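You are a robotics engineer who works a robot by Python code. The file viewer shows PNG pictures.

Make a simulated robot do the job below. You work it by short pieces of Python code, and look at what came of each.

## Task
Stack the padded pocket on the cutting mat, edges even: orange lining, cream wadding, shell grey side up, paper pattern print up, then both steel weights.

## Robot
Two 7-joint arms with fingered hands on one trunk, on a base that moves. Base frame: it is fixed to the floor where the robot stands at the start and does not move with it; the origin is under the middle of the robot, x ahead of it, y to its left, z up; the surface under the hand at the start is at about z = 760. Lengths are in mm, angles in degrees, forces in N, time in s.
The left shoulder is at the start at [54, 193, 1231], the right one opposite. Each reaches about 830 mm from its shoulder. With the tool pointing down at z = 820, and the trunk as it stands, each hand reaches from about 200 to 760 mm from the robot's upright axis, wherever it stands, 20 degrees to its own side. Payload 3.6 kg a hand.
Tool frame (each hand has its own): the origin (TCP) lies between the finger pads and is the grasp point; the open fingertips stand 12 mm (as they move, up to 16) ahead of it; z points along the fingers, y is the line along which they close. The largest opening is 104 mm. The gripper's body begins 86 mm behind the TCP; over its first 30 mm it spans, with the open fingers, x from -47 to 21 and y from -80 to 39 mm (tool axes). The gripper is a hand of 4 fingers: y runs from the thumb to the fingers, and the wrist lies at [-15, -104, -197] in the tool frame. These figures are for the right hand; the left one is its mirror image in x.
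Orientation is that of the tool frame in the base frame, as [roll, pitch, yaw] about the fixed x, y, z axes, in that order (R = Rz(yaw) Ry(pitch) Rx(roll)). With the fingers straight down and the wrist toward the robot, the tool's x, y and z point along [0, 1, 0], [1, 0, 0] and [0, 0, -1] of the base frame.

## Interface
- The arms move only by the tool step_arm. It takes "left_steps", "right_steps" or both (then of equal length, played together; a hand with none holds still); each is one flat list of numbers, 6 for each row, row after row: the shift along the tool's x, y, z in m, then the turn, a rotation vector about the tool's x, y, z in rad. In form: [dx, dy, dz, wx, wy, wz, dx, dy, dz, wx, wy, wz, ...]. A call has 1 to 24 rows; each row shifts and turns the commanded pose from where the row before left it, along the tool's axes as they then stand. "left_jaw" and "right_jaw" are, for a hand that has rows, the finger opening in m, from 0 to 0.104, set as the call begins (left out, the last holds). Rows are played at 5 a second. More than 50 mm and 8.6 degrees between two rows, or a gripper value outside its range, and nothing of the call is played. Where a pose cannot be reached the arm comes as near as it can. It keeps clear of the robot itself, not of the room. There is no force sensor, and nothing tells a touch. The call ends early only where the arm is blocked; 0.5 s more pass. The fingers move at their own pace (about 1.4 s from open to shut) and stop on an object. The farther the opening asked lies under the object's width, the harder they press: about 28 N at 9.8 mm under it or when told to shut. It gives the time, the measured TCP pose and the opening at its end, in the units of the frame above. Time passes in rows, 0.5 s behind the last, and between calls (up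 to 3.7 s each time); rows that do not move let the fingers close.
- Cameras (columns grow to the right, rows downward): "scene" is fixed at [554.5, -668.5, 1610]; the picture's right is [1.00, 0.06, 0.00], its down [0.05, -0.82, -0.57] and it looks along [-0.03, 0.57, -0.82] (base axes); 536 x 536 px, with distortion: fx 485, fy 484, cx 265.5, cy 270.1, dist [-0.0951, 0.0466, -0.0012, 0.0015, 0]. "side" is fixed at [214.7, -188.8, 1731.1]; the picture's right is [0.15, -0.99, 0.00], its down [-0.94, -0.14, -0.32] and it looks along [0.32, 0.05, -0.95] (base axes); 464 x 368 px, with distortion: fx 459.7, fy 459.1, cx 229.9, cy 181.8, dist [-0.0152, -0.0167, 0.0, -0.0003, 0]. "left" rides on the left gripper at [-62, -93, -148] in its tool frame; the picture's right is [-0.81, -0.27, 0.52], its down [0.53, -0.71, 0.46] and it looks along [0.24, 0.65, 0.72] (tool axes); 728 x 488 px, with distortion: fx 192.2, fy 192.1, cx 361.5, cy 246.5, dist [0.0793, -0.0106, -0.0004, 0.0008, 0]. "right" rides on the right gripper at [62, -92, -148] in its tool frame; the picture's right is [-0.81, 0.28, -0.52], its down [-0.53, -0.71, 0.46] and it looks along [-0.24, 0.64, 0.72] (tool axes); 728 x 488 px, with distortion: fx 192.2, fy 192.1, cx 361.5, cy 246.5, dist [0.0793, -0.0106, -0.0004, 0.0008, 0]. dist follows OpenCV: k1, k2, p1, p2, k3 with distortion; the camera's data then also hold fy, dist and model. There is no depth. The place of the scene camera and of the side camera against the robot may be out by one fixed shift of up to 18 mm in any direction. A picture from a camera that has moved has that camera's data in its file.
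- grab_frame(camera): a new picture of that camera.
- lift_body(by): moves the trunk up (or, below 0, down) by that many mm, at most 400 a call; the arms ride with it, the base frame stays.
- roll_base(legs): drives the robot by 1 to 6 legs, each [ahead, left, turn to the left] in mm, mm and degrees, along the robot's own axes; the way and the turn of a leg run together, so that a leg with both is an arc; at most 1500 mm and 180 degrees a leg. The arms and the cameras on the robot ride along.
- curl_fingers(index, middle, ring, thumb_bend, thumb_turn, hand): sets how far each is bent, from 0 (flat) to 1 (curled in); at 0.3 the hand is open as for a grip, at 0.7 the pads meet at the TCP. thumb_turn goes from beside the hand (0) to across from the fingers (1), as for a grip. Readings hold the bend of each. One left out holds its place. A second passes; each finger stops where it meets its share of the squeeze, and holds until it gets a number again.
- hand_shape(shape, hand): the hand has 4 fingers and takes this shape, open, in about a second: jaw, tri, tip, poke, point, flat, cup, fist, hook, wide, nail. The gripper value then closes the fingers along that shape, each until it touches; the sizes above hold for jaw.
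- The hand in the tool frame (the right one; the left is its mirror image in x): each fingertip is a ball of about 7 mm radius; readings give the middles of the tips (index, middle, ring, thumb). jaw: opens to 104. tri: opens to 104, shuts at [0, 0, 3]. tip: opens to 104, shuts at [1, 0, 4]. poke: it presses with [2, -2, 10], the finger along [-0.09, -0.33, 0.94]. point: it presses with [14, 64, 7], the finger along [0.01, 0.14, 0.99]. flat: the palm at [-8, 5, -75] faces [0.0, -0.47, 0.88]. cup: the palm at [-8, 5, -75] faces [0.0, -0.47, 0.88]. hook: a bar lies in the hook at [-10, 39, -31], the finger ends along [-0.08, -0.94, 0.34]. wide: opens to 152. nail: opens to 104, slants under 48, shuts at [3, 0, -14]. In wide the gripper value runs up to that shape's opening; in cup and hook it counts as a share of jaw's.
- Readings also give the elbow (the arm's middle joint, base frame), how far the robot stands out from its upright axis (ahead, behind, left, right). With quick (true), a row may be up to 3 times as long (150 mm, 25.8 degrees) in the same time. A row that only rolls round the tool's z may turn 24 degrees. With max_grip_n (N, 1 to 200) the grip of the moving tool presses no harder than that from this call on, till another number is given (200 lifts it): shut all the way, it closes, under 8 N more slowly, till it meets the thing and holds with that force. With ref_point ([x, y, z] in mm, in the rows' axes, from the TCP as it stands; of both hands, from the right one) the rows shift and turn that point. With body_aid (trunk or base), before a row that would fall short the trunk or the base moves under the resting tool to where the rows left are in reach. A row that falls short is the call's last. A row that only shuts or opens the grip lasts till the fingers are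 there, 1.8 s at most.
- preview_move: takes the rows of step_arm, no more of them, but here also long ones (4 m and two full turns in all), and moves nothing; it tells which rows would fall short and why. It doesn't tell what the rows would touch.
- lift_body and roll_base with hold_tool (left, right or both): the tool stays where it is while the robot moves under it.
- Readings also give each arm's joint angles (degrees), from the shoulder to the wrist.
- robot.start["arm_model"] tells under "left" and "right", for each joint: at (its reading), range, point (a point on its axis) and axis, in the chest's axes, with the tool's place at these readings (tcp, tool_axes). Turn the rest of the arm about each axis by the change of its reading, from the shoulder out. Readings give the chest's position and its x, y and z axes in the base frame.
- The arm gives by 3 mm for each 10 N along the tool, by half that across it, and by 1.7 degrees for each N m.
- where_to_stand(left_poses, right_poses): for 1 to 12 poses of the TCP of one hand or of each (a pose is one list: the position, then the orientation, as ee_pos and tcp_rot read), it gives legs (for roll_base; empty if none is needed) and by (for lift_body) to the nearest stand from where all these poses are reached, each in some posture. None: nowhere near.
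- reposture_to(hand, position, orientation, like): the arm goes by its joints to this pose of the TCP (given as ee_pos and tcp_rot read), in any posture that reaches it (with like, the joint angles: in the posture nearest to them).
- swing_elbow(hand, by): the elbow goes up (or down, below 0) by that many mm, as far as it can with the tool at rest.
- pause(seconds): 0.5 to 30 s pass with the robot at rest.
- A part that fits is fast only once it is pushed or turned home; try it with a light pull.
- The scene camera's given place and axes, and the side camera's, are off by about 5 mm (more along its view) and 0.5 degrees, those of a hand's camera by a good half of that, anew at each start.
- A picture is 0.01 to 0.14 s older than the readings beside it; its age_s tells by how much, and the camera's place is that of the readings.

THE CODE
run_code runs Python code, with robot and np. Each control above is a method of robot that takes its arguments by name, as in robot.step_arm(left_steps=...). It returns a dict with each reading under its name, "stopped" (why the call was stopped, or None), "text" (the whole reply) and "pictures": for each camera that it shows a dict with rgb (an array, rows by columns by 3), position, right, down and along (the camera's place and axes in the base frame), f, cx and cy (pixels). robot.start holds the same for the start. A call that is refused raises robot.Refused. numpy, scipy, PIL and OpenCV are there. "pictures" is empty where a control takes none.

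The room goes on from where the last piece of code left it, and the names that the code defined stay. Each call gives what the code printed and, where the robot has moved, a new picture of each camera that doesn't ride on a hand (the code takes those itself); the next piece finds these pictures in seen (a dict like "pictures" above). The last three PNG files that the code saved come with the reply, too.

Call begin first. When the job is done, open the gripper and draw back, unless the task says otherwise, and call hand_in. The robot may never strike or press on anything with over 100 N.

Request:
begin()

```text
The code runs in /workdir/runs/start0.
t: 0.0
left_ee_pos: [571.4, 105.0, 1082.2]
left_tcp_rot: [-179.9, 0.0, 90.0]
left_opening: 103.5
left_shape: jaw
left_bend: [0.3, 0.3, 0.3, 0.3, 0.97]
left_fingertips: [[-6.0, 57.6, 3.5], [11.2, 58.4, 3.5], [28.0, 60.7, 0.4], [1.0, -58.8, 2.5]]
left_joint angles: [71.0, -0.3, -12.9, 102.1, 2.5, -113.8, 13.8]
left_elbow: [307.0, 183.0, 1044.7]
right_ee_pos: [427.2, -312.5, 1011.8]
right_tcp_rot: [179.9, 0.0, 90.0]
right_opening: 103.6
right_shape: jaw
right_bend: [0.3, 0.3, 0.3, 0.3, 0.97]
right_fingertips: [[5.6, 57.9, 2.8], [-11.0, 59.3, 3.1], [-28.0, 59.1, 0.9], [0.4, -59.3, 2.1]]
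right_joint angles: [6.6, 116.1, -2.7, 131.3, 56.4, -37.7, 70.8]
right_elbow: [119.4, -472.8, 1356.1]
trunk travel left (down, up): [-459.0, 77.0]
robot x, y, heading: [2.5, 1.5, -0.2]
stands out: [648.0, 260.0, 260.0, 552.0]
chest position: [35.6, -0.1, 1238.2]
chest axes: [[0.9268, 0.0, -0.3755], [0.0, 1.0, 0.0], [0.3755, 0.0, 0.9268]]
at 0 s; pictures: scene, side
```

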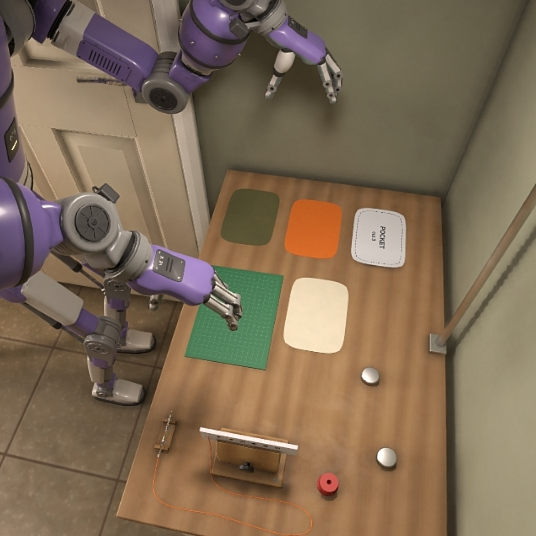

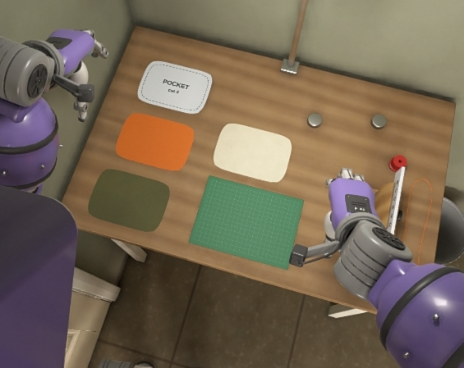

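```python
from PIL import Image
import cv2, json
print(robot.start.keys())
for k,v in robot.start.items():
    if k not in('pictures','text'): print(k, v)
P={}
for c in ['scene','side','left','right']:
    r=robot.grab_frame(camera=c)
    p=r['pictures'][c]; P[c]=p
    print(c,{k:v for k,v in p.items() if k!='rgb'})
def save(name,img,s=1):
    im=Image.fromarray(img)
    if s!=1: im=im.resize((int(im.width*s),int(im.height*s)),Image.LANCZOS)
    im.save(name)
save('a.png',P['scene']['rgb'],2)
save('b.png',P['side']['rgb'],2.5)
save('c.png',np.vstack([P['left']['rgb'],P['right']['rgb']]),1.3)
```

```text
dict_keys(['stopped', 'text', 't', 'left_ee_pos', 'left_tcp_rot', 'left_opening', 'left_shape', 'left_bend', 'left_fingertips', 'left_joint angles', 'left_elbow', 'right_ee_pos', 'right_tcp_rot', 'right_opening', 'right_shape', 'right_bend', 'right_fingertips', 'right_joint angles', 'right_elbow', 'trunk travel left (down, up)', 'robot x, y, heading', 'stands out', 'chest position', 'chest axes', 'pictures', 'arm_model'])
stopped None
t 0.0
left_ee_pos [571.4, 105.0, 1082.2]
left_tcp_rot [-179.9, 0.0, 90.0]
left_opening 103.5
left_shape jaw
left_bend [0.3, 0.3, 0.3, 0.3, 0.97]
left_fingertips [[-6.0, 57.6, 3.5], [11.2, 58.4, 3.5], [28.0, 60.7, 0.4], [1.0, -58.8, 2.5]]
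left_joint angles [71.0, -0.3, -12.9, 102.1, 2.5, -113.8, 13.8]
left_elbow [307.0, 183.0, 1044.7]
right_ee_pos [427.2, -312.5, 1011.8]
right_tcp_rot [179.9, 0.0, 90.0]
right_opening 103.6
right_shape jaw
right_bend [0.3, 0.3, 0.3, 0.3, 0.97]
right_fingertips [[5.6, 57.9, 2.8], [-11.0, 59.3, 3.1], [-28.0, 59.1, 0.9], [0.4, -59.3, 2.1]]
right_joint angles [6.6, 116.1, -2.7, 131.3, 56.4, -37.7, 70.8]
right_elbow [119.4, -472.8, 1356.1]
trunk travel left (down, up) [-459.0, 77.0]
robot x, y, heading [2.5, 1.5, -0.2]
stands out [648.0, 260.0, 260.0, 552.0]
chest position [35.6, -0.1, 1238.2]
chest axes [[0.9268, 0.0, -0.3755], [0.0, 1.0, 0.0], [0.3755, 0.0, 0.9268]]
arm_model {'left': {'at': [70.98, -0.34, -12.93, 102.07, 2.54, -113.8, 13.76], 'range': [[-66.0, 170.0], [-23.0, 147.0], [-147.0, 147.0], [2.0, 144.0], [-164.0, 164.0], [-115.0, 115.0], [-172.0, 172.0]], 'point': [[20.0, 124.6, 0.0], [20.0, 192.6, 0.0], [108.5, 192.0, -30.5], [324.2, 184.2, -74.8], [363.4, 162.6, 10.9], [385.2, 120.0, 200.8], [432.4, 120.0, 172.4]], 'axis': [[0.0, -1.0, 0.0], [0.3259, 0.0, 0.9454], [-0.9454, 0.006, 0.3259], [-0.0785, -0.9746, -0.2097], [-0.1117, 0.2176, -0.9696], [-0.1223, -0.9713, -0.2039], [-0.8572, -0.0002, 0.5149]], 'slides': [False, False, False, False, False, False, False], 'tcp': [556.0, 105.0, 57.0], 'tool_axes': [[-0.0002, 1.0, 0.0], [0.9271, 0.0002, 0.3747], [0.3747, 0.0001, -0.9271]]}, 'right': {'at': [6.58, 116.08, -2.69, 131.34, 56.35, -37.71, 70.77], 'range': [[-66.0, 170.0], [-23.0, 147.0], [-147.0, 147.0], [2.0, 144.0], [-164.0, 164.0], [-115.0, 115.0], [-172.0, 172.0]], 'point': [[20.0, -124.6, 0.0], [20.0, -192.6, 0.0], [15.3, -276.7, 40.9], [33.4, -473.4, 138.4], [123.5, -440.3, 127.8], [276.7, -327.1, 81.9], [323.8, -327.1, 53.7]], 'axis': [[0.0, -1.0, 0.0], [-0.9934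, 0.0, -0.1146], [-0.0504, -0.8982, 0.4367], [-0.0561, 0.4392, 0.8967], [0.782, 0.5777, -0.234], [0.4857, -0.3294, 0.8097], [0.8576, 0.0002, -0.5143]], 'slides': [False, False, False, False, False, False, False], 'tcp': [447.5, -312.1, -61.7], 'tool_axes': [[-0.0002, 1.0, 0.0001], [0.9269, 0.0001, 0.3754], [0.3754, 0.0002, -0.9269]]}}
scene {'position': array([ 554.5, -668.5, 1610. ]), 'right': array([0.9984, 0.0564, 0.    ]), 'down': array([ 0.0465, -0.8223, -0.5671]), 'along': array([-0.032 ,  0.5662, -0.8237]), 'f': 485.0, 'cx': 265.5, 'cy': 270.1, 'fy': 484.0, 'dist': array([-0.0951,  0.0466, -0.0012,  0.0015,  0.    ]), 'model': 'radial', 'age_s': 0.1}
side {'position': array([ 214.7, -188.8, 1731.1]), 'right': array([ 0.1507, -0.9886,  0.    ]), 'down': array([-0.936 , -0.1427, -0.3218]), 'along': array([ 0.3181,  0.0485, -0.9468]), 'f': 459.7, 'cx': 229.9, 'cy': 181.8, 'fy': 459.1, 'dist': array([-0.0152, -0.0167,  0.    , -0.0003,  0.    ]), 'model': 'radial', 'age_s': 0.068}
left {'position': array([ 479.9,   42.3, 1230.9]), 'right': array([-0.2762, -0.8104, -0.5168]), 'down': array([-0.7141,  0.5328, -0.454 ]), 'along': array([ 0.6433,  0.2436, -0.7258]), 'f': 192.2, 'cx': 361.5, 'cy': 246.5, 'fy': 192.1, 'dist': array([ 0.0793, -0.0106, -0.0004,  0.0008,  0.    ]), 'model': 'radial', 'age_s': 0.054}
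right {'position': array([ 334.9, -250.4, 1161.8]), 'right': array([ 0.2766, -0.8093,  0.5182]), 'down': array([-0.7135, -0.5342, -0.4535]), 'along': array([ 0.6438, -0.2443, -0.7252]), 'f': 192.2, 'cx': 361.5, 'cy': 246.5, 'fy': 192.1, 'dist': array([ 0.0793, -0.0106, -0.0004,  0.0008,  0.    ]), 'model': 'radial', 'age_s': 0.051}
at 0 s; pictures: a.png, b.png, c.png
```

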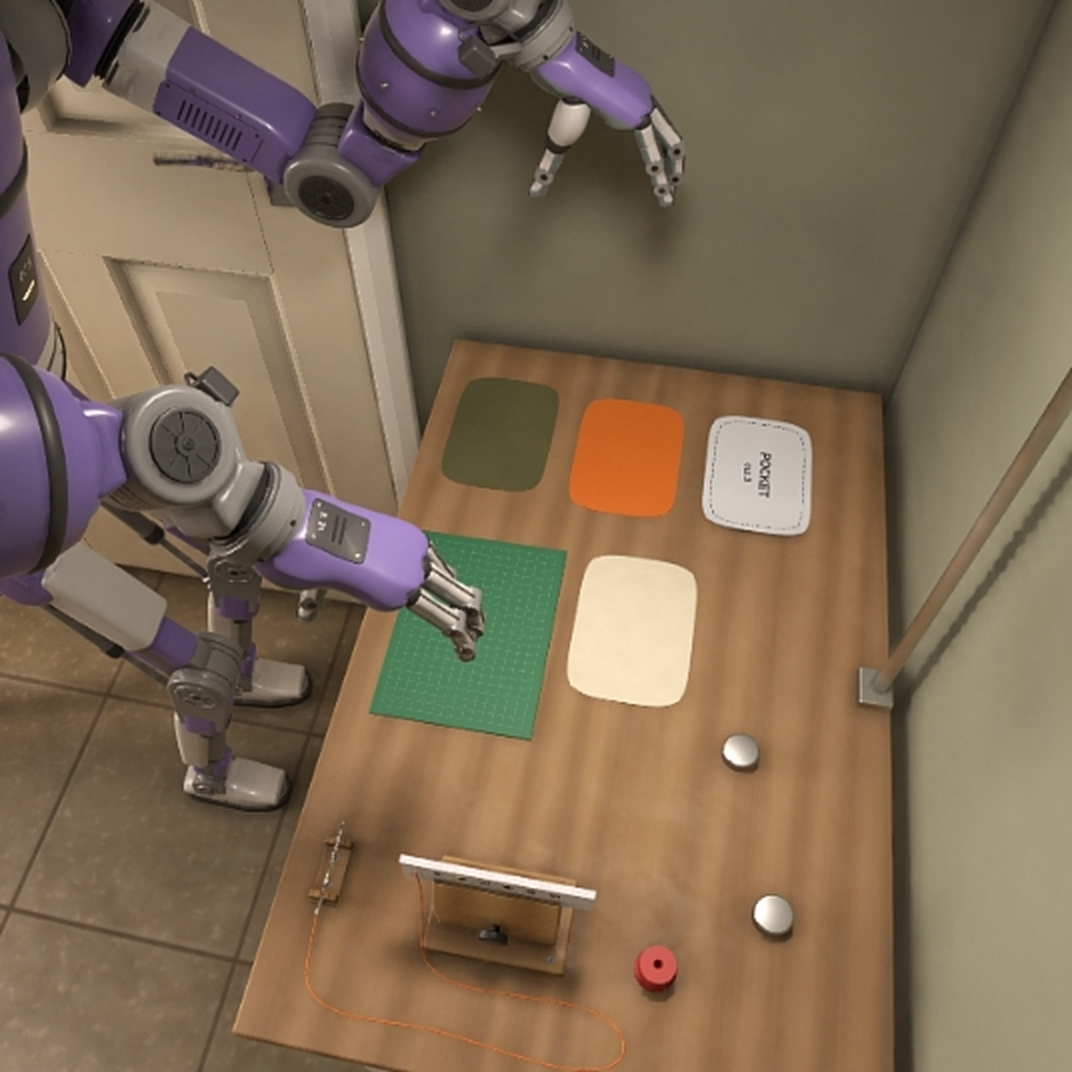

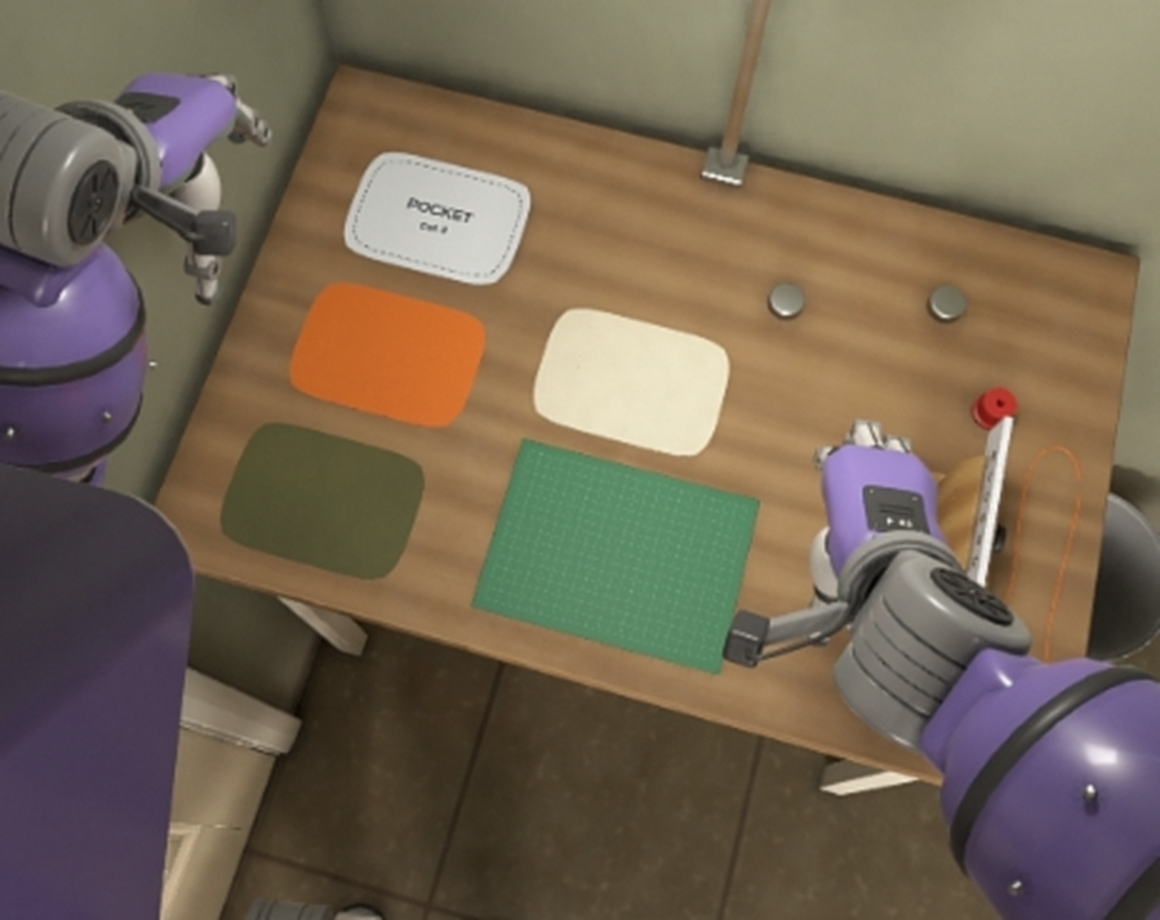

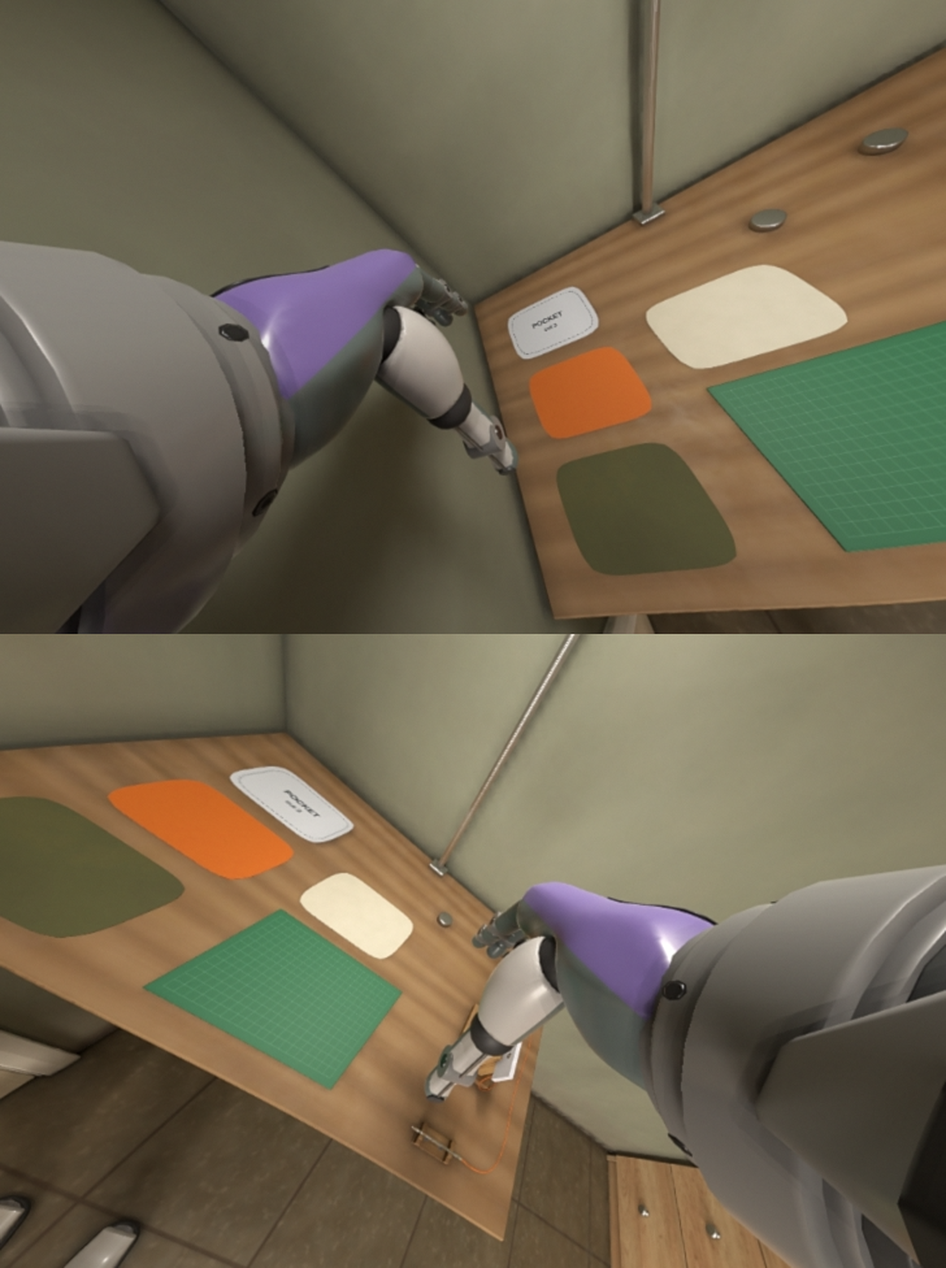

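```python
from scipy.spatial.transform import Rotation as Rot
from PIL import ImageDraw
def K_(p): return np.array([[p['f'],0,p['cx']],[0,p.get('fy',p['f']),p['cy']],[0,0,1.]])
def Rc(p): return np.array([p['right'],p['down'],p['along']])
def proj(p,X):
    X=np.asarray(X,float).reshape(-1,3)
    c=(X-p['position'])@Rc(p).T
    x=c[:,0]/c[:,2]; y=c[:,1]/c[:,2]
    k1,k2,p1,p2,k3=p['dist']
    r2=x*x+y*y
    f=1+k1*r2+k2*r2**2+k3*r2**3
    xd=x*f+2*p1*x*y+p2*(r2+2*x*x); yd=y*f+p1*(r2+2*y*y)+2*p2*x*y
    uv=np.c_[p['f']*xd+p['cx'],p['fy']*yd+p['cy']]
    uv[(c[:,2]<=1)|(r2>5)]=-1e4
    return uv
def ray(p,uv):
    uv=np.asarray(uv,float).reshape(-1,1,2)
    n=cv2.undistortPointsIter(uv,K_(p),np.array(p['dist']),None,None,(cv2.TERM_CRITERIA_COUNT|cv2.TERM_CRITERIA_EPS,100,1e-9)).reshape(-1,2)
    d=np.c_[n,np.ones(len(n))]@Rc(p)
    return d/np.linalg.norm(d,axis=1,keepdims=True)
def back(p,uv,z=760):
    d=ray(p,uv); t=(z-p['position'][2])/d[:,2]
    return p['position']+d*t[:,None]
def ortho(p,x0=250,x1=950,y0=-750,y1=350,z=760,s=1.0,grid=50):
    # picture up = +x, picture right = -y
    xs=x1-(np.arange(int((x1-x0)*s))+.5)/s; ys=y1-(np.arange(int((y1-y0)*s))+.5)/s
    Y,X=np.meshgrid(ys,xs)
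    uv=proj(p,np.c_[X.ravel(),Y.ravel(),np.full(X.size,z)]).astype(np.float32)
    img=cv2.remap(np.ascontiguousarray(p['rgb']),uv[:,0].reshape(X.shape),uv[:,1].reshape(X.shape),cv2.INTER_CUBIC)
    if grid:
        im=Image.fromarray(img); d=ImageDraw.Draw(im,'RGBA')
        for x in np.arange(np.ceil(x0/grid)*grid,x1,grid):
            v=(x1-x)*s; d.line([(0,v),(im.width,v)],fill=(0,255,255,50)); d.text((2,v),str(int(x)),fill=(255,255,0))
        for y in np.arange(np.ceil(y0/grid)*grid,y1,grid):
            u=(y1-y)*s; d.line([(u,0),(u,im.height)],fill=(0,255,255,50)); d.text((u+2,2),str(int(y)),fill=(255,255,0))
        img=np.array(im)
    return img
save('a.png',ortho(P['scene']))
save('b.png',ortho(P['side']))
save('c.png',np.vstack([ortho(P['left'],s=.8),ortho(P['right'],s=.8)]))
```

```text
at 0 s; pictures: a.png, b.png, c.png
```

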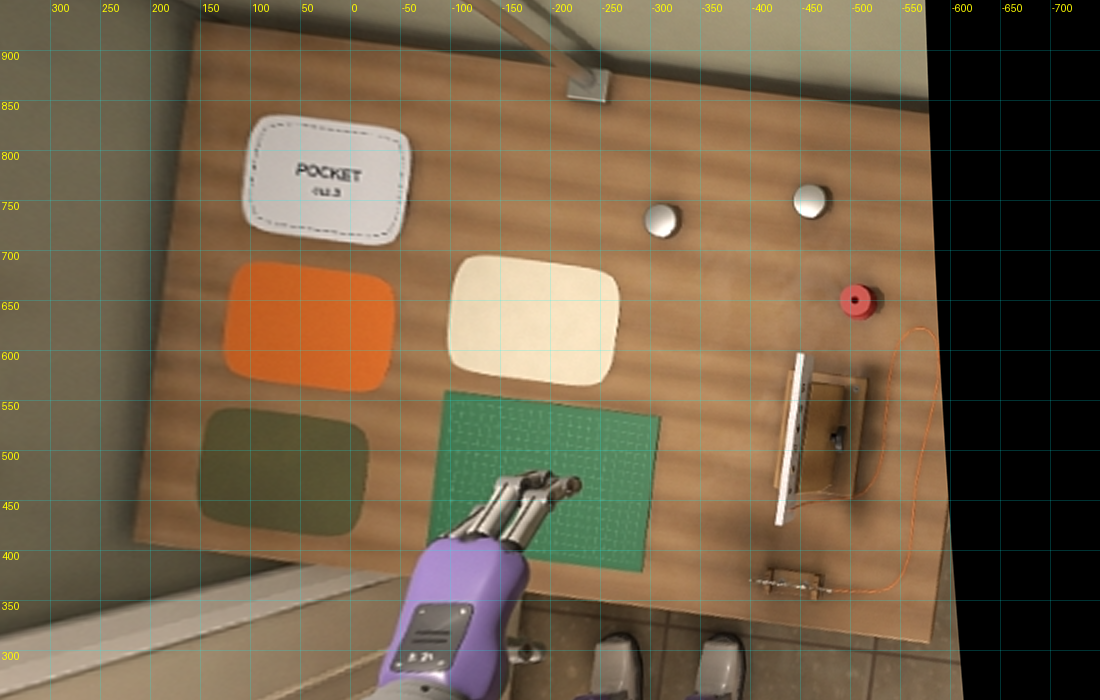

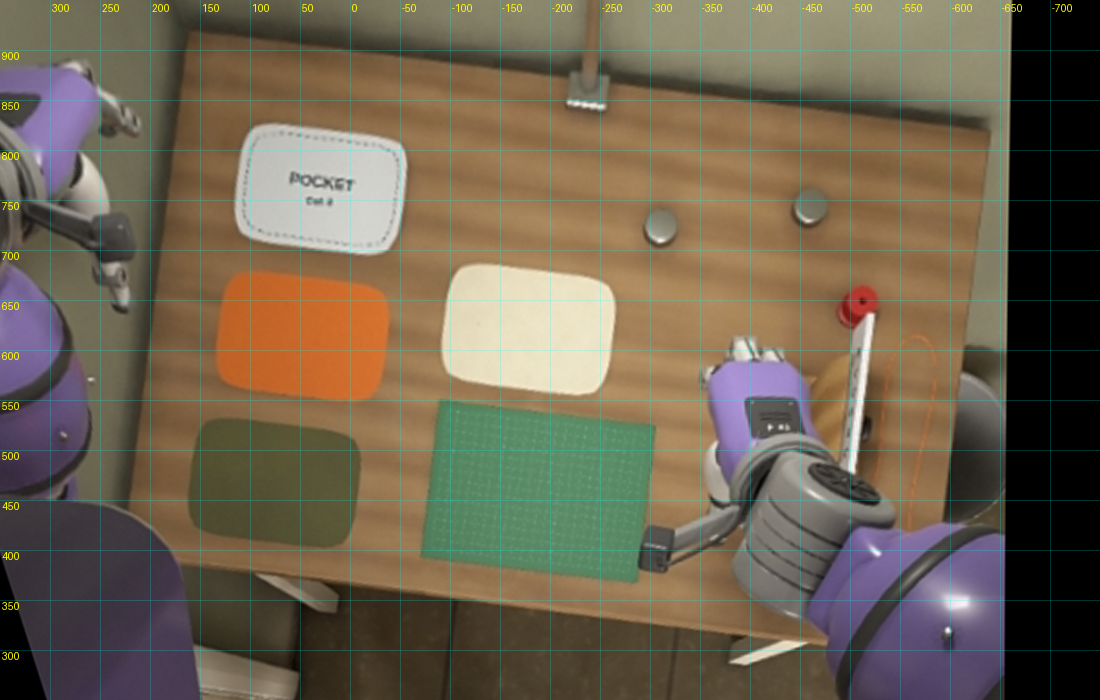

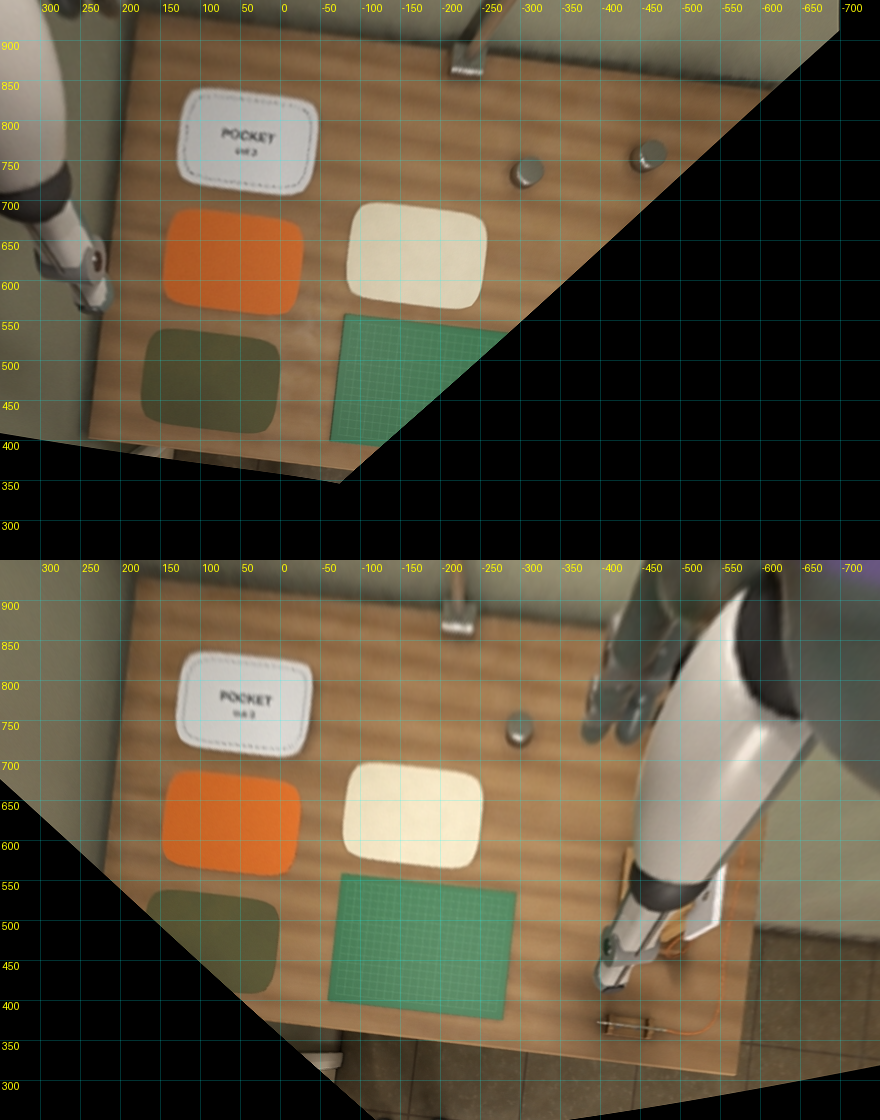

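```python
LAST=dict(robot.start)
def upd(r):
    for k,v in r.items():
        if k not in('pictures',): LAST[k]=v
    return r
def RofE(e): return Rot.from_euler('xyz',e,degrees=True).as_matrix()
def EofR(R): return Rot.from_matrix(R).as_euler('xyz',degrees=True)
def meas(h): return np.array(LAST[h+'_ee_pos'],float),RofE(LAST[h+'_tcp_rot'])
CMD={h:meas(h) for h in('left','right')}
def sync(h): CMD[h]=meas(h)
RD=np.array([[0,1,0],[1,0,0],[0,0,-1.]]).T
def Rz(a): return Rot.from_euler('z',a,degrees=True).as_matrix()
def Rx(a): return Rot.from_euler('x',a,degrees=True).as_matrix()
def Ry(a): return Rot.from_euler('y',a,degrees=True).as_matrix()
def Rdown(yaw=0,tilt=0,roll=0):
    # yaw about base z; tilt>0: fingers point forward (wrist goes back and down); roll about tool y
    return Rz(yaw)@RD@Rx(-tilt)@Ry(roll)
def interp(p0,R0,p1,R1,step=30,ang=6,n=None):
    rv=Rot.from_matrix(R0.T@R1).as_rotvec()
    if n is None: n=max(1,int(np.ceil(max(np.linalg.norm(p1-p0)/step,np.degrees(np.linalg.norm(rv))/ang)-1e-9)))
    return [(p0+(p1-p0)*k/n,R0@Rot.from_rotvec(rv*k/n).as_matrix()) for k in range(1,n+1)]
def rows_of(start,poses):
    p,R=start; out=[]
    for q,S in poses:
        out.append(list(R.T@(q-p)/1000)+list(Rot.from_matrix(R.T@S).as_rotvec())); p,R=q,S
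    return out
def flat(rows): return [float(x) for r in rows for x in r]
def status(h):
    p,R=meas(h); cp,cR=CMD[h]
    print(h,'pos',p,'rot',LAST[h+'_tcp_rot'],'err',np.round(p-cp,1),'aerr',np.round(np.degrees(Rot.from_matrix(R@cR.T).as_rotvec()),1),'open',LAST[h+'_opening'],'elbow',LAST[h+'_elbow'],'t',LAST['t'])
def play(h,poses,jaw=None,quiet=False,**kw):
    for i in range(0,len(poses),24):
        ch=poses[i:i+24]
        a={h+'_steps':flat(rows_of(CMD[h],ch))}
        if jaw is not None: a[h+'_jaw']=jaw/1000
        r=upd(robot.step_arm(**a,**kw))
        CMD[h]=ch[-1]
        if r['stopped']:
            print('STOPPED',r['stopped']); print(r['text']); status(h); sync(h); return r
    if not quiet: status(h)
    return r
def path(h,wps,step=30,ang=6):
    p,R=CMD[h]; out=[]
    for w in wps:
        q=np.array(w[0],float); S=R if w[1] is None else w[1]
        out+=interp(p,R,q,S,step,ang); p,R=q,S
    return out
def go(h,p,R=None,jaw=None,step=30,ang=6,**kw):
    return play(h,path(h,[(p,R)],step,ang),jaw,**kw)
def prev(h,wps):
    ps=[(np.array(w[0],float),w[1]) for w in wps]
    r=robot.preview_move(**{h+'_steps':flat(rows_of(CMD[h],ps))})
    print(r['text']); return r
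def grab(c):
    r=robot.grab_frame(camera=c); return r['pictures'][c]
print(Rdown(0,30))
r=prev('right',[((450,-200,950),Rdown()),((560,-100,880),Rdown()),((700,-80,830),Rdown()),((770,40,770),Rdown())])
r=go('right',(450,-200,950),Rdown())
print(r['text'], r['pictures'].keys())
V=[grab('right')]
save('a.png',V[-1]['rgb'],1.5)
```

```text
[[ 0.         0.8660254  0.5      ]
 [ 1.         0.         0.       ]
 [ 0.         0.5       -0.8660254]]
right hand would fall short: row 2, 3, 4 (row 2: joint 1, 2 at its end (1 is at the shoulder); short by 10.0 mm and 0.0 degrees; the last pose is in reach with the trunk moved by -250.0 mm; with body_aid the robot looks for a place from which the rows are in reach)
right fingertips at the last pose, as now bent (base frame): [[827.0, 47.0, 768.0], [828.0, 30.0, 767.0], [828.0, 13.0, 771.0], [710.0, 41.0, 769.0]]
right pos [ 449.8 -198.3  948.5] rot [179.9, 0.0, 90.0] err [-0.2  1.7 -1.5] aerr [-0.  -0.1 -0. ] open 103.7 elbow [244.5, -421.3, 1324.4] t 1.6
t: 1.6
left_ee_pos: [571.1, 104.8, 1082.5]
left_tcp_rot: [180.0, 0.0, 90.0]
left_opening: 103.5
left_shape: jaw
left_bend: [0.3, 0.3, 0.3, 0.3, 0.97]
left_fingertips: [[-6.0, 57.6, 3.5], [11.2, 58.4, 3.5], [28.0, 60.7, 0.4], [1.0, -58.8, 2.5]]
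left_joint angles: [71.0, -0.3, -12.9, 102.1, 2.5, -113.8, 13.8]
left_elbow: [307.0, 183.0, 1044.7]
right_ee_pos: [449.8, -198.3, 948.5]
right_tcp_rot: [179.9, 0.0, 90.0]
right_opening: 103.7
right_shape: jaw
right_bend: [0.3, 0.3, 0.3, 0.3, 0.97]
right_fingertips: [[5.6, 57.9, 2.8], [-11.0, 59.3, 3.1], [-28.0, 59.1, 0.9], [0.4, -59.3, 2.1]]
right_joint angles: [-35.1, 130.8, 30.9, 130.7, 37.2, -50.3, 103.4]
right_elbow: [244.5, -421.3, 1324.4]
right joints allow a turn about the tool's z of: [100.0, -180.0]
trunk travel left (down, up): [-459.0, 77.0]
robot x, y, heading: [2.5, 1.5, -0.2]
stands out: [648.0, 260.0, 260.0, 495.0]
chest position: [35.2, -0.4, 1238.2]
chest axes: [[0.9269, 0.0, -0.3753], [0.0, 1.0, 0.0002], [0.3753, -0.0002, 0.9269]] dict_keys([])
at 2 s; pictures: scene, side, a.png
```

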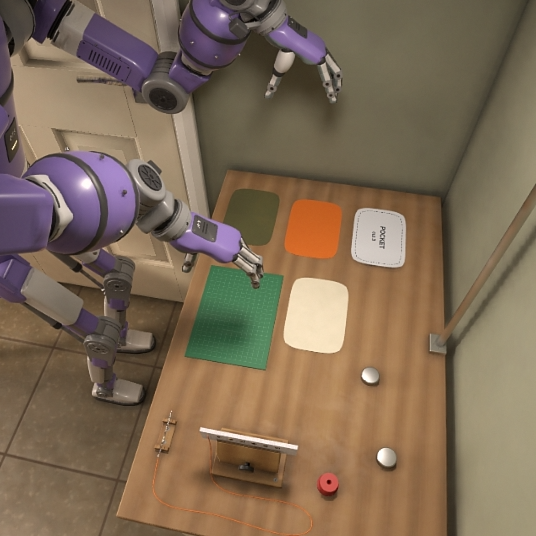

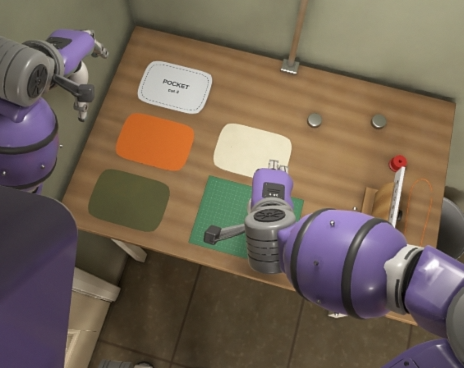

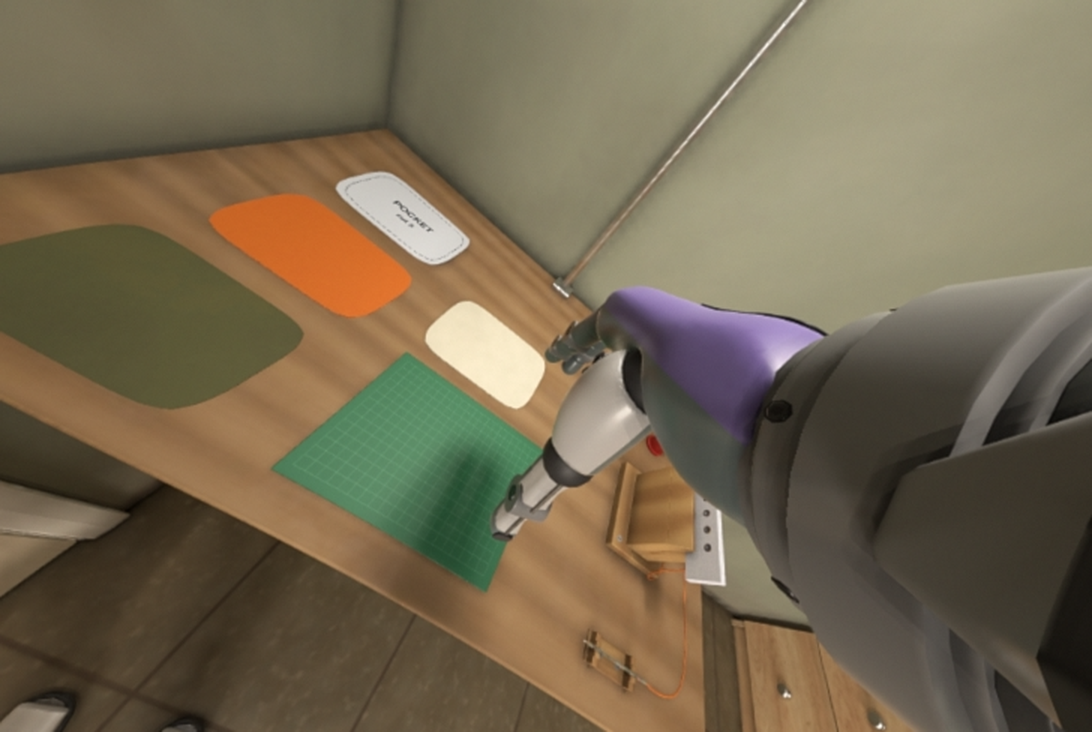

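```python
def tri(obs):
    A=np.zeros((3,3)); b=np.zeros(3); L=[]
    for p,uv in obs:
        d=ray(p,uv)[0]; M=np.eye(3)-np.outer(d,d); A+=M; b+=M@p['position']; L.append((M,p['position']))
    X=np.linalg.solve(A,b)
    return np.round(X,1),[round(float(np.linalg.norm(M@(X-o))),1) for M,o in L]
def crop(p,u0,v0,u1,v1,s=4,ticks=20):
    img=p['rgb'] if isinstance(p,dict) else p
    im=Image.fromarray(img[v0:v1,u0:u1]).resize(((u1-u0)*s,(v1-v0)*s),Image.BICUBIC)
    d=ImageDraw.Draw(im)
    if ticks:
        for u in range(int(np.ceil(u0/ticks))*ticks,u1,ticks):
            x=(u-u0+.5)*s; d.line([(x,0),(x,6)],fill=(255,255,0)); d.text((x+2,4),str(u),fill=(255,255,0))
        for v in range(int(np.ceil(v0/ticks))*ticks,v1,ticks):
            y=(v-v0+.5)*s; d.line([(0,y),(6,y)],fill=(255,255,0)); d.text((8,y-4),str(v),fill=(255,255,0))
    return np.array(im)
save('a.png',crop(V[-1],200,90,340,200,7))
save('b.png',crop(seen['scene'],335,190,425,285,9))
for tgt in [(620,60,880),(620,60,765),(770,45,765),(470,100,765),(465,-180,765),(465,-250,765),(630,-170,765)]:
    print(tgt); r=prev('left',[(tgt,Rdown())])
```

```text
(620, 60, 880)
every row is in reach
left fingertips at the last pose, as now bent (base frame): [[679.0, 54.0, 877.0], [680.0, 71.0, 876.0], [681.0, 88.0, 880.0], [562.0, 60.0, 878.0]]
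(620, 60, 765)
every row is in reach
left fingertips at the last pose, as now bent (base frame): [[679.0, 54.0, 762.0], [680.0, 71.0, 761.0], [681.0, 88.0, 765.0], [562.0, 60.0, 763.0]]
(770, 45, 765)
left hand would fall short: row 1 (row 1: the arm is stretched; short by 101.0 mm and 0.0 degrees; the last pose is in reach with the trunk moved by -200.0 mm; with body_aid the robot looks for a place from which the rows are in reach)
left fingertips at the last pose, as now bent (base frame): [[829.0, 39.0, 762.0], [830.0, 56.0, 761.0], [831.0, 73.0, 765.0], [712.0, 45.0, 763.0]]
(470, 100, 765)
every row is in reach
left fingertips at the last pose, as now bent (base frame): [[529.0, 94.0, 762.0], [530.0, 111.0, 761.0], [531.0, 128.0, 765.0], [412.0, 100.0, 763.0]]
(465, -180, 765)
left hand would fall short: row 1 (row 1: the arm would meet the robot's body; short by 22.0 mm and 0.0 degrees; the last pose is in reach with the trunk moved by 50.0 mm; with body_aid the robot looks for a place from which the rows are in reach)
left fingertips at the last pose, as now bent (base frame): [[524.0, -186.0, 762.0], [525.0, -169.0, 761.0], [526.0, -152.0, 765.0], [407.0, -180.0, 763.0]]
(465, -250, 765)
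left hand would fall short: row 1 (row 1: the arm would meet the other arm; short by 137.0 mm and 0.0 degrees; the last pose is in reach with the trunk moved by -400.0 mm; with body_aid the robot looks for a place from which the rows are in reach)
left fingertips at the last pose, as now bent (base frame): [[524.0, -256.0, 762.0], [525.0, -239.0, 761.0], [526.0, -222.0, 765.0], [407.0, -250.0, 763.0]]
(630, -170, 765)
left hand would fall short: row 1 (row 1: joint 2 at its end (1 is at the shoulder); short by 57.0 mm and 0.0 degrees; the last pose is in reach with the trunk moved by -200.0 mm; with body_aid the robot looks for a place from which the rows are in reach)
left fingertips at the last pose, as now bent (base frame): [[689.0, -176.0, 762.0], [690.0, -159.0, 761.0], [691.0, -142.0, 765.0], [572.0, -170.0, 763.0]]
at 2 s; pictures: scene, side, a.png, b.png
```

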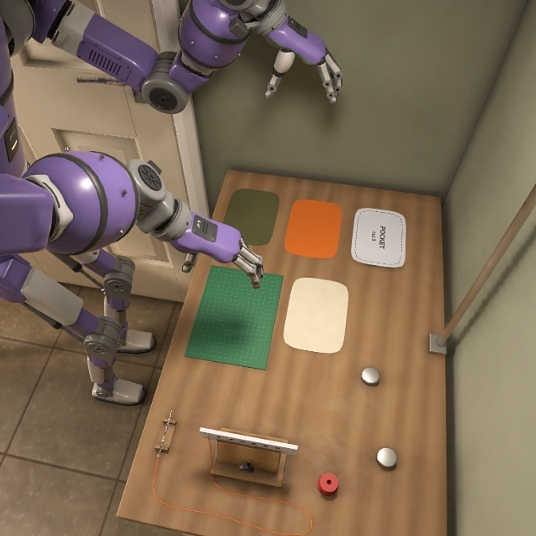

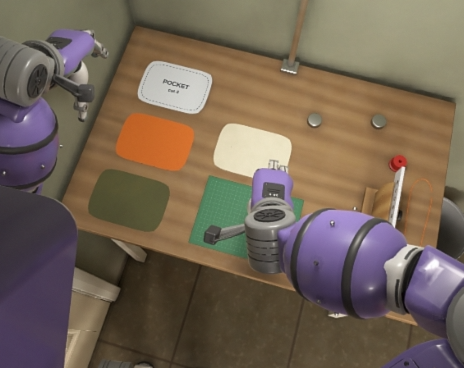

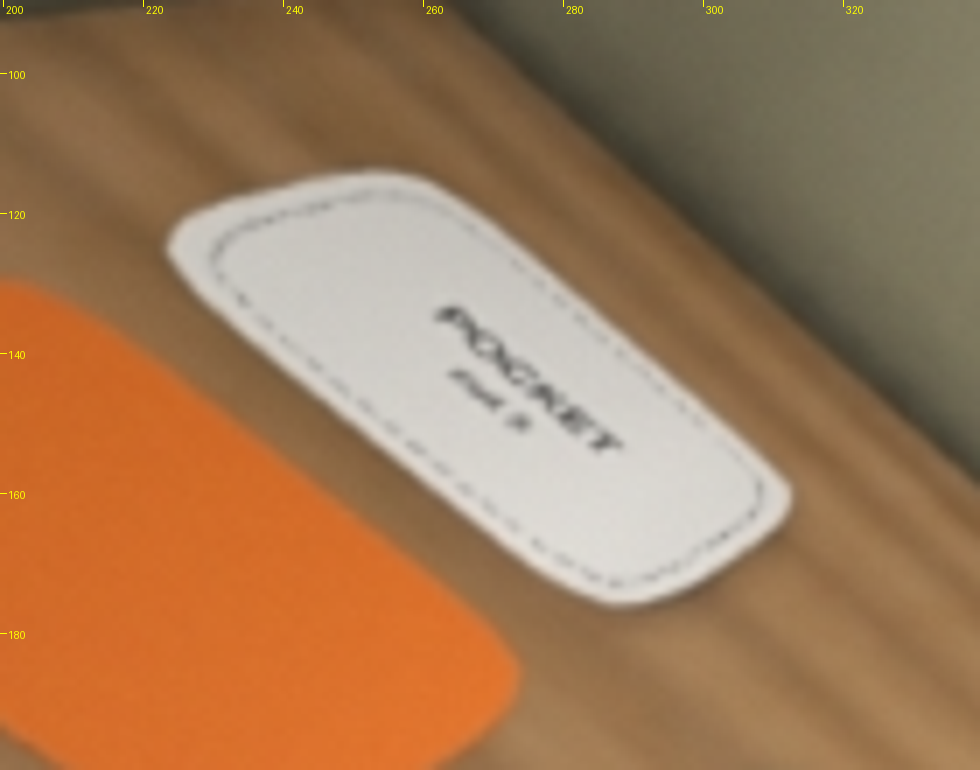

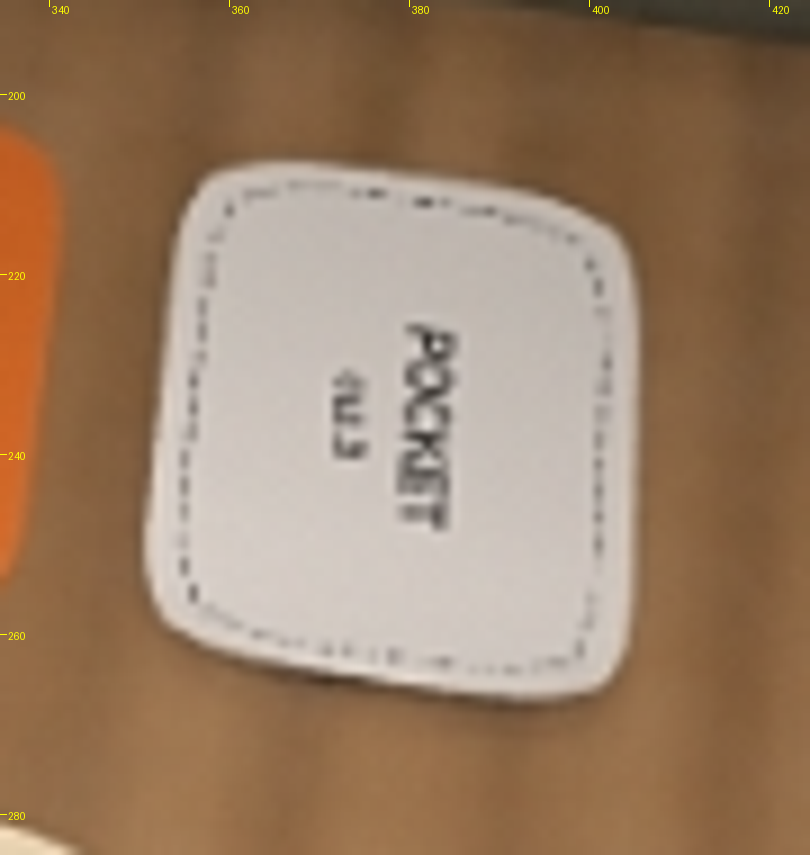

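```python
AM=robot.start['arm_model']
def chest(): return np.array(LAST['chest position']),np.array(LAST['chest axes']).T
def fk(h,q,ch=None):
    m=AM[h]; cp,cR=ch or chest()
    R=np.eye(3); t=np.zeros(3); pts=[]
    for i in range(7):
        a=np.array(m['axis'][i]); a=a/np.linalg.norm(a); p=np.array(m['point'][i])
        pts.append(R@p+t)
        Ri=Rot.from_rotvec(a*np.radians(q[i]-m['at'][i])).as_matrix()
        t=R@(p-Ri@p)+t; R=R@Ri
    tcp=R@np.array(m['tcp'])+t; TR=R@np.array(m['tool_axes']).T
    return cp+cR@tcp,cR@TR,np.array([cp+cR@p for p in pts])
for h in('left','right'):
    p,R,pts=fk(h,LAST[h+'_joint angles']); print(p,EofR(R),'\n',pts.round())
from scipy.optimize import least_squares
def ik(h,p,R,q0,ch=None,w=0.02):
    lo,hi=np.array(AM[h]['range']).T
    q0=np.clip(np.array(q0,float),lo+2.1,hi-2.1)
    def f(q):
        a,S,_=fk(h,q,ch)
        return np.r_[a-p,200*Rot.from_matrix(S.T@R).as_rotvec(),w*(q-q0)]
    s=least_squares(f,q0,bounds=(lo+2,hi-2))
    e=f(s.x); return s.x.round(1),round(np.linalg.norm(e[:3]),1),round(np.degrees(np.linalg.norm(e[3:6])/200),1),fk(h,s.x,ch)[2][3].round()
print('stand top far',tri([(P['scene'],(297,448)),(P['side'],(403,168))]))
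print('table corner far left',tri([(P['left'],(366,234)),(P['right'],(221,76)),(V[0],(259,87))]))
print('table corner near left',tri([(P['left'],(426,475)),(P['scene'],(163,310))]))
print('mat corner',tri([(P['left'],(545,298)),(P['right'],(216,212)),(V[0],(271,235))]))
print('wall corner up',back(P['right'],(219,10),900),back(P['right'],(219,10),1000), back(V[0],(266,5),900),back(V[0],(266,5),1000))
print(ik('right',np.array([450,-250,900.]),Rdown(),[50,10,0,100,0,-80,0]))
print(ik('right',np.array([450,-250,770.]),Rdown(),[50,10,0,100,0,-80,0]))
print(ik('left',np.array([620,60,770.]),Rdown(),[50,10,0,100,0,-80,0]))
```

```text
[ 572.09819965  105.13117987 1082.71987863] [ 1.79978353e+02 -9.72650654e-03  9.01200369e+01] 
 [[  54.  124. 1231.]
 [  54.  192. 1231.]
 [ 124.  192. 1169.]
 [ 308.  184. 1047.]
 [ 376.  162. 1112.]
 [ 468.  120. 1280.]
 [ 501.  120. 1236.]]
[ 449.69855978 -199.51371687  949.38600517] [1.79963505e+02 3.00066584e-02 8.99822030e+01] 
 [[  54. -125. 1231.]
 [  54. -193. 1231.]
 [ 105. -264. 1264.]
 [ 248. -419. 1326.]
 [ 298. -361. 1268.]
 [ 345. -214. 1147.]
 [ 378. -214. 1103.]]
stand top far (array([ 588.2, -481.9,  869.7]), [3.2, 3.2])
table corner far left (array([924.1, 170.3, 764.5]), [5.5, 0.5, 5.1])
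table corner near left (array([  42. ,  731.8, -690. ]), [167.0, 167.0])
mat corner (array([554.7, -80.4, 765.3]), [2.7, 1.0, 2.6])
wall corner up [[912.06703097 162.21531851 900.        ]] [[ 691.60598018    4.60824498 1000.        ]] [[954.63089553 194.0553138  900.        ]] [[ 651.47281366   26.87066413 1000.        ]]
(array([ 27.4,   9.7,   9. , 125.1,  12.9, -94.5,  -1.7]), np.float64(0.0), np.float64(0.0), array([ 111., -250.,  928.]))
(array([ 17.9,   9.1,   6.1, 108.2,  11.7, -67.8,  -3.1]), np.float64(0.0), np.float64(0.0), array([  60., -245.,  922.]))
(array([ 52.3,  -8.9,  -9.5,  62. , -11.7, -57.3,  14.9]), np.float64(0.0), np.float64(0.0), array([234., 139., 980.]))
at 2 s; pictures: none, as the robot has not moved
```

```python
go('right',(470,-230,1000),Rdown())
q,e,a,el=ik('right',np.array([500,-230,990.]),Rdown(),[50,15,0,100,0,-80,0]); print(q,e,a,el)
r=upd(robot.reposture_to(hand='right',position=[500,-230,990],orientation=list(map(float,EofR(Rdown()))),like=list(map(float,q))))
print(r['text']); sync('right')
r=upd(robot.roll_base(legs=[[0,-120,0],[0,0,-7]]))
print(r['text']); sync('right'); sync('left')
```

```text
right pos [ 467.  -227.8 1000.6] rot [179.9, -0.1, 90.0] err [-3.   2.2  0.6] aerr [ 0.1 -0.1 -0. ] open 103.7 elbow [214.1, -428.9, 1362.6] t 2.7
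[  47.3   10.4    3.6  120.9   11.6 -109.1    2.4] 0.0 0.0 [ 211. -251.  964.]
t: 5.9
left_ee_pos: [571.4, 105.1, 1082.1]
left_tcp_rot: [-179.9, 0.0, 90.0]
left_opening: 103.5
left_shape: jaw
left_bend: [0.3, 0.3, 0.3, 0.3, 0.97]
left_fingertips: [[-6.0, 57.6, 3.5], [11.2, 58.4, 3.5], [28.0, 60.7, 0.4], [1.0, -58.8, 2.5]]
left_joint angles: [70.8, -0.3, -13.0, 102.0, 2.5, -113.7, 13.8]
left_elbow: [307.1, 182.8, 1048.7]
right_ee_pos: [499.9, -229.0, 990.5]
right_tcp_rot: [179.9, 0.0, 90.0]
right_opening: 103.7
right_shape: jaw
right_bend: [0.3, 0.3, 0.3, 0.3, 0.97]
right_fingertips: [[5.6, 57.9, 2.8], [-11.0, 59.3, 3.1], [-28.0, 59.1, 0.9], [0.4, -59.3, 2.1]]
right_joint angles: [49.9, 36.7, -15.3, 120.6, 32.2, -98.0, 29.4]
right_elbow: [196.0, -373.6, 1018.3]
trunk travel left (down, up): [-459.0, 77.0]
robot x, y, heading: [2.5, 1.5, -0.2]
stands out: [648.0, 260.0, 260.0, 448.0]
chest position: [36.8, 0.7, 1238.2]
chest axes: [[0.9273, 0.0, -0.3743], [0.0, 1.0, -0.0001], [0.3743, 0.0001, 0.9273]]
t: 8.3
left_ee_pos: [580.7, -83.8, 1082.6]
left_tcp_rot: [-179.8, 0.0, 83.1]
left_opening: 103.5
left_shape: jaw
left_bend: [0.3, 0.3, 0.3, 0.3, 0.97]
left_fingertips: [[-6.0, 57.6, 3.5], [11.2, 58.4, 3.5], [28.0, 60.7, 0.4], [1.0, -58.8, 2.5]]
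left_joint angles: [70.9, -0.3, -13.0, 102.0, 2.5, -113.7, 13.8]
left_elbow: [323.9, 30.7, 1049.1]
right_ee_pos: [468.5, -406.3, 989.9]
right_tcp_rot: [-180.0, -0.1, 83.2]
right_opening: 103.7
right_shape: jaw
right_bend: [0.3, 0.3, 0.3, 0.3, 0.97]
right_fingertips: [[5.6, 57.9, 2.8], [-11.0, 59.3, 3.1], [-28.0, 59.1, 0.9], [0.4, -59.3, 2.1]]
right_joint angles: [49.8, 36.8, -15.2, 120.6, 32.3, -97.9, 29.4]
right_elbow: [148.9, -512.5, 1017.2]
trunk travel left (down, up): [-459.0, 77.0]
robot x, y, heading: [0.5, -119.9, -6.7]
stands out: [648.0, 260.0, 260.0, 449.0]
chest position: [35.1, -122.9, 1238.9]
chest axes: [[0.9205, -0.1113, -0.3745], [0.1201, 0.9928, 0.0], [0.3717, -0.045, 0.9272]]
at 8 s; pictures: scene, side
```

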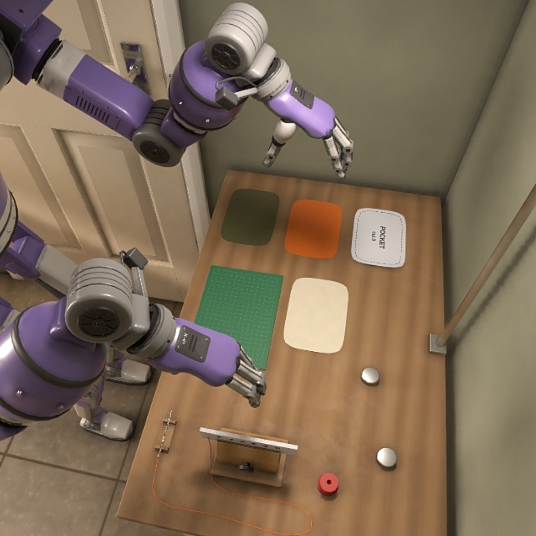

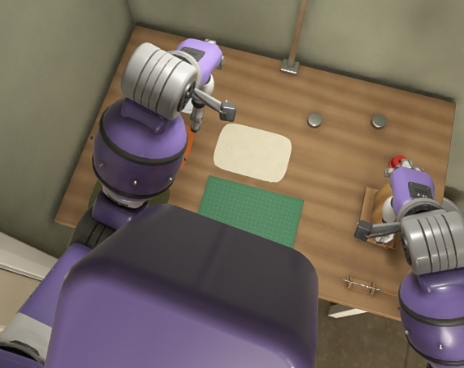

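```python
TH=-7.0; O=np.array([0,-120,0.])
RW=Rz(TH)
def W(u,v,z): return O+RW@np.array([u,v,z],float)
def toW(p): return (np.asarray(p,float)-O)@RW
def RWd(yaw=0,tilt=0,roll=0): return Rdown(TH+yaw,tilt,roll)
def orthoW(p,u0=340,u1=900,v0=-420,v1=420,z=762,s=1.3,grid=50):
    xs=u1-(np.arange(int((u1-u0)*s))+.5)/s; ys=v1-(np.arange(int((v1-v0)*s))+.5)/s
    Y,X=np.meshgrid(ys,xs)
    Pw=np.c_[X.ravel(),Y.ravel(),np.full(X.size,z)]@RW.T+O
    uv=proj(p,Pw).astype(np.float32)
    img=cv2.remap(np.ascontiguousarray(p['rgb']),uv[:,0].reshape(X.shape),uv[:,1].reshape(X.shape),cv2.INTER_CUBIC)
    if grid:
        im=Image.fromarray(img); d=ImageDraw.Draw(im,'RGBA')
        for x in np.arange(np.ceil(u0/grid)*grid,u1,grid):
            v=(u1-x)*s; d.line([(0,v),(im.width,v)],fill=(0,255,255,60)); d.text((2,v),str(int(x)),fill=(255,255,0))
        for y in np.arange(np.ceil(v0/grid)*grid,v1,grid):
            u=(v1-y)*s; d.line([(u,0),(u,im.height)],fill=(0,255,255,60)); d.text((u+2,2),str(int(y)),fill=(255,255,0))
        img=np.array(im)
    return img
def status(h):
    p,R=meas(h); cp,cR=CMD[h]
    print(h,'W',toW(p).round(1),'err',np.round((p-cp)@RW,1),'aerr',np.round(np.degrees(Rot.from_matrix(R@cR.T).as_rotvec())@RW,1),'open',LAST[h+'_opening'],'elbowW',toW(LAST[h+'_elbow']).round(),'q',np.round(LAST[h+'_joint angles']),'t',LAST['t'])
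def grab(c):
    r=robot.grab_frame(camera=c); p=r['pictures'][c]
    if c in('left','right'):
        if c+'_ee_pos' in r: upd(r)
        p['tool']=meas(c)
    return p
VL=[];VR=[]
VR.append(grab('right')); VL.append(grab('left'))
for tgt,R in [(W(560,150,950),RWd()),(W(600,230,860),RWd()),(W(640,230,810),RWd(0,35))]:
    go('left',tgt,R); robot.pause(seconds=0.5); VL.append(grab('left'))
save('a.png',VL[-1]['rgb'],1.6)
save('b.png',VL[-2]['rgb'],1.6)
save('c.png',orthoW(VL[1]))
```

```text
left W [561.9 151.8 949.1] err [ 1.9  1.8 -0.9] aerr [-0.   0.2  0.1] open 103.6 elbowW [239. 276. 992.] q [ 55.  17. -21. 104.  14. -94.  24.] t 9.7
left W [602.7 231.8 857.4] err [ 2.7  1.8 -2.6] aerr [-0.  -0.1 -0. ] open 103.6 elbowW [221. 301. 992.] q [ 51.  22. -17.  86.  19. -72.  14.] t 11.6
left W [641.8 231.  809. ] err [ 1.8  1.  -1. ] aerr [ 0.3 -0.2 -0.1] open 103.6 elbowW [154. 268. 943.] q [ 36.  14. -10.  76.  -2. -17.  19.] t 13.8
at 14 s; pictures: scene, side, a.png, b.png, c.png
```

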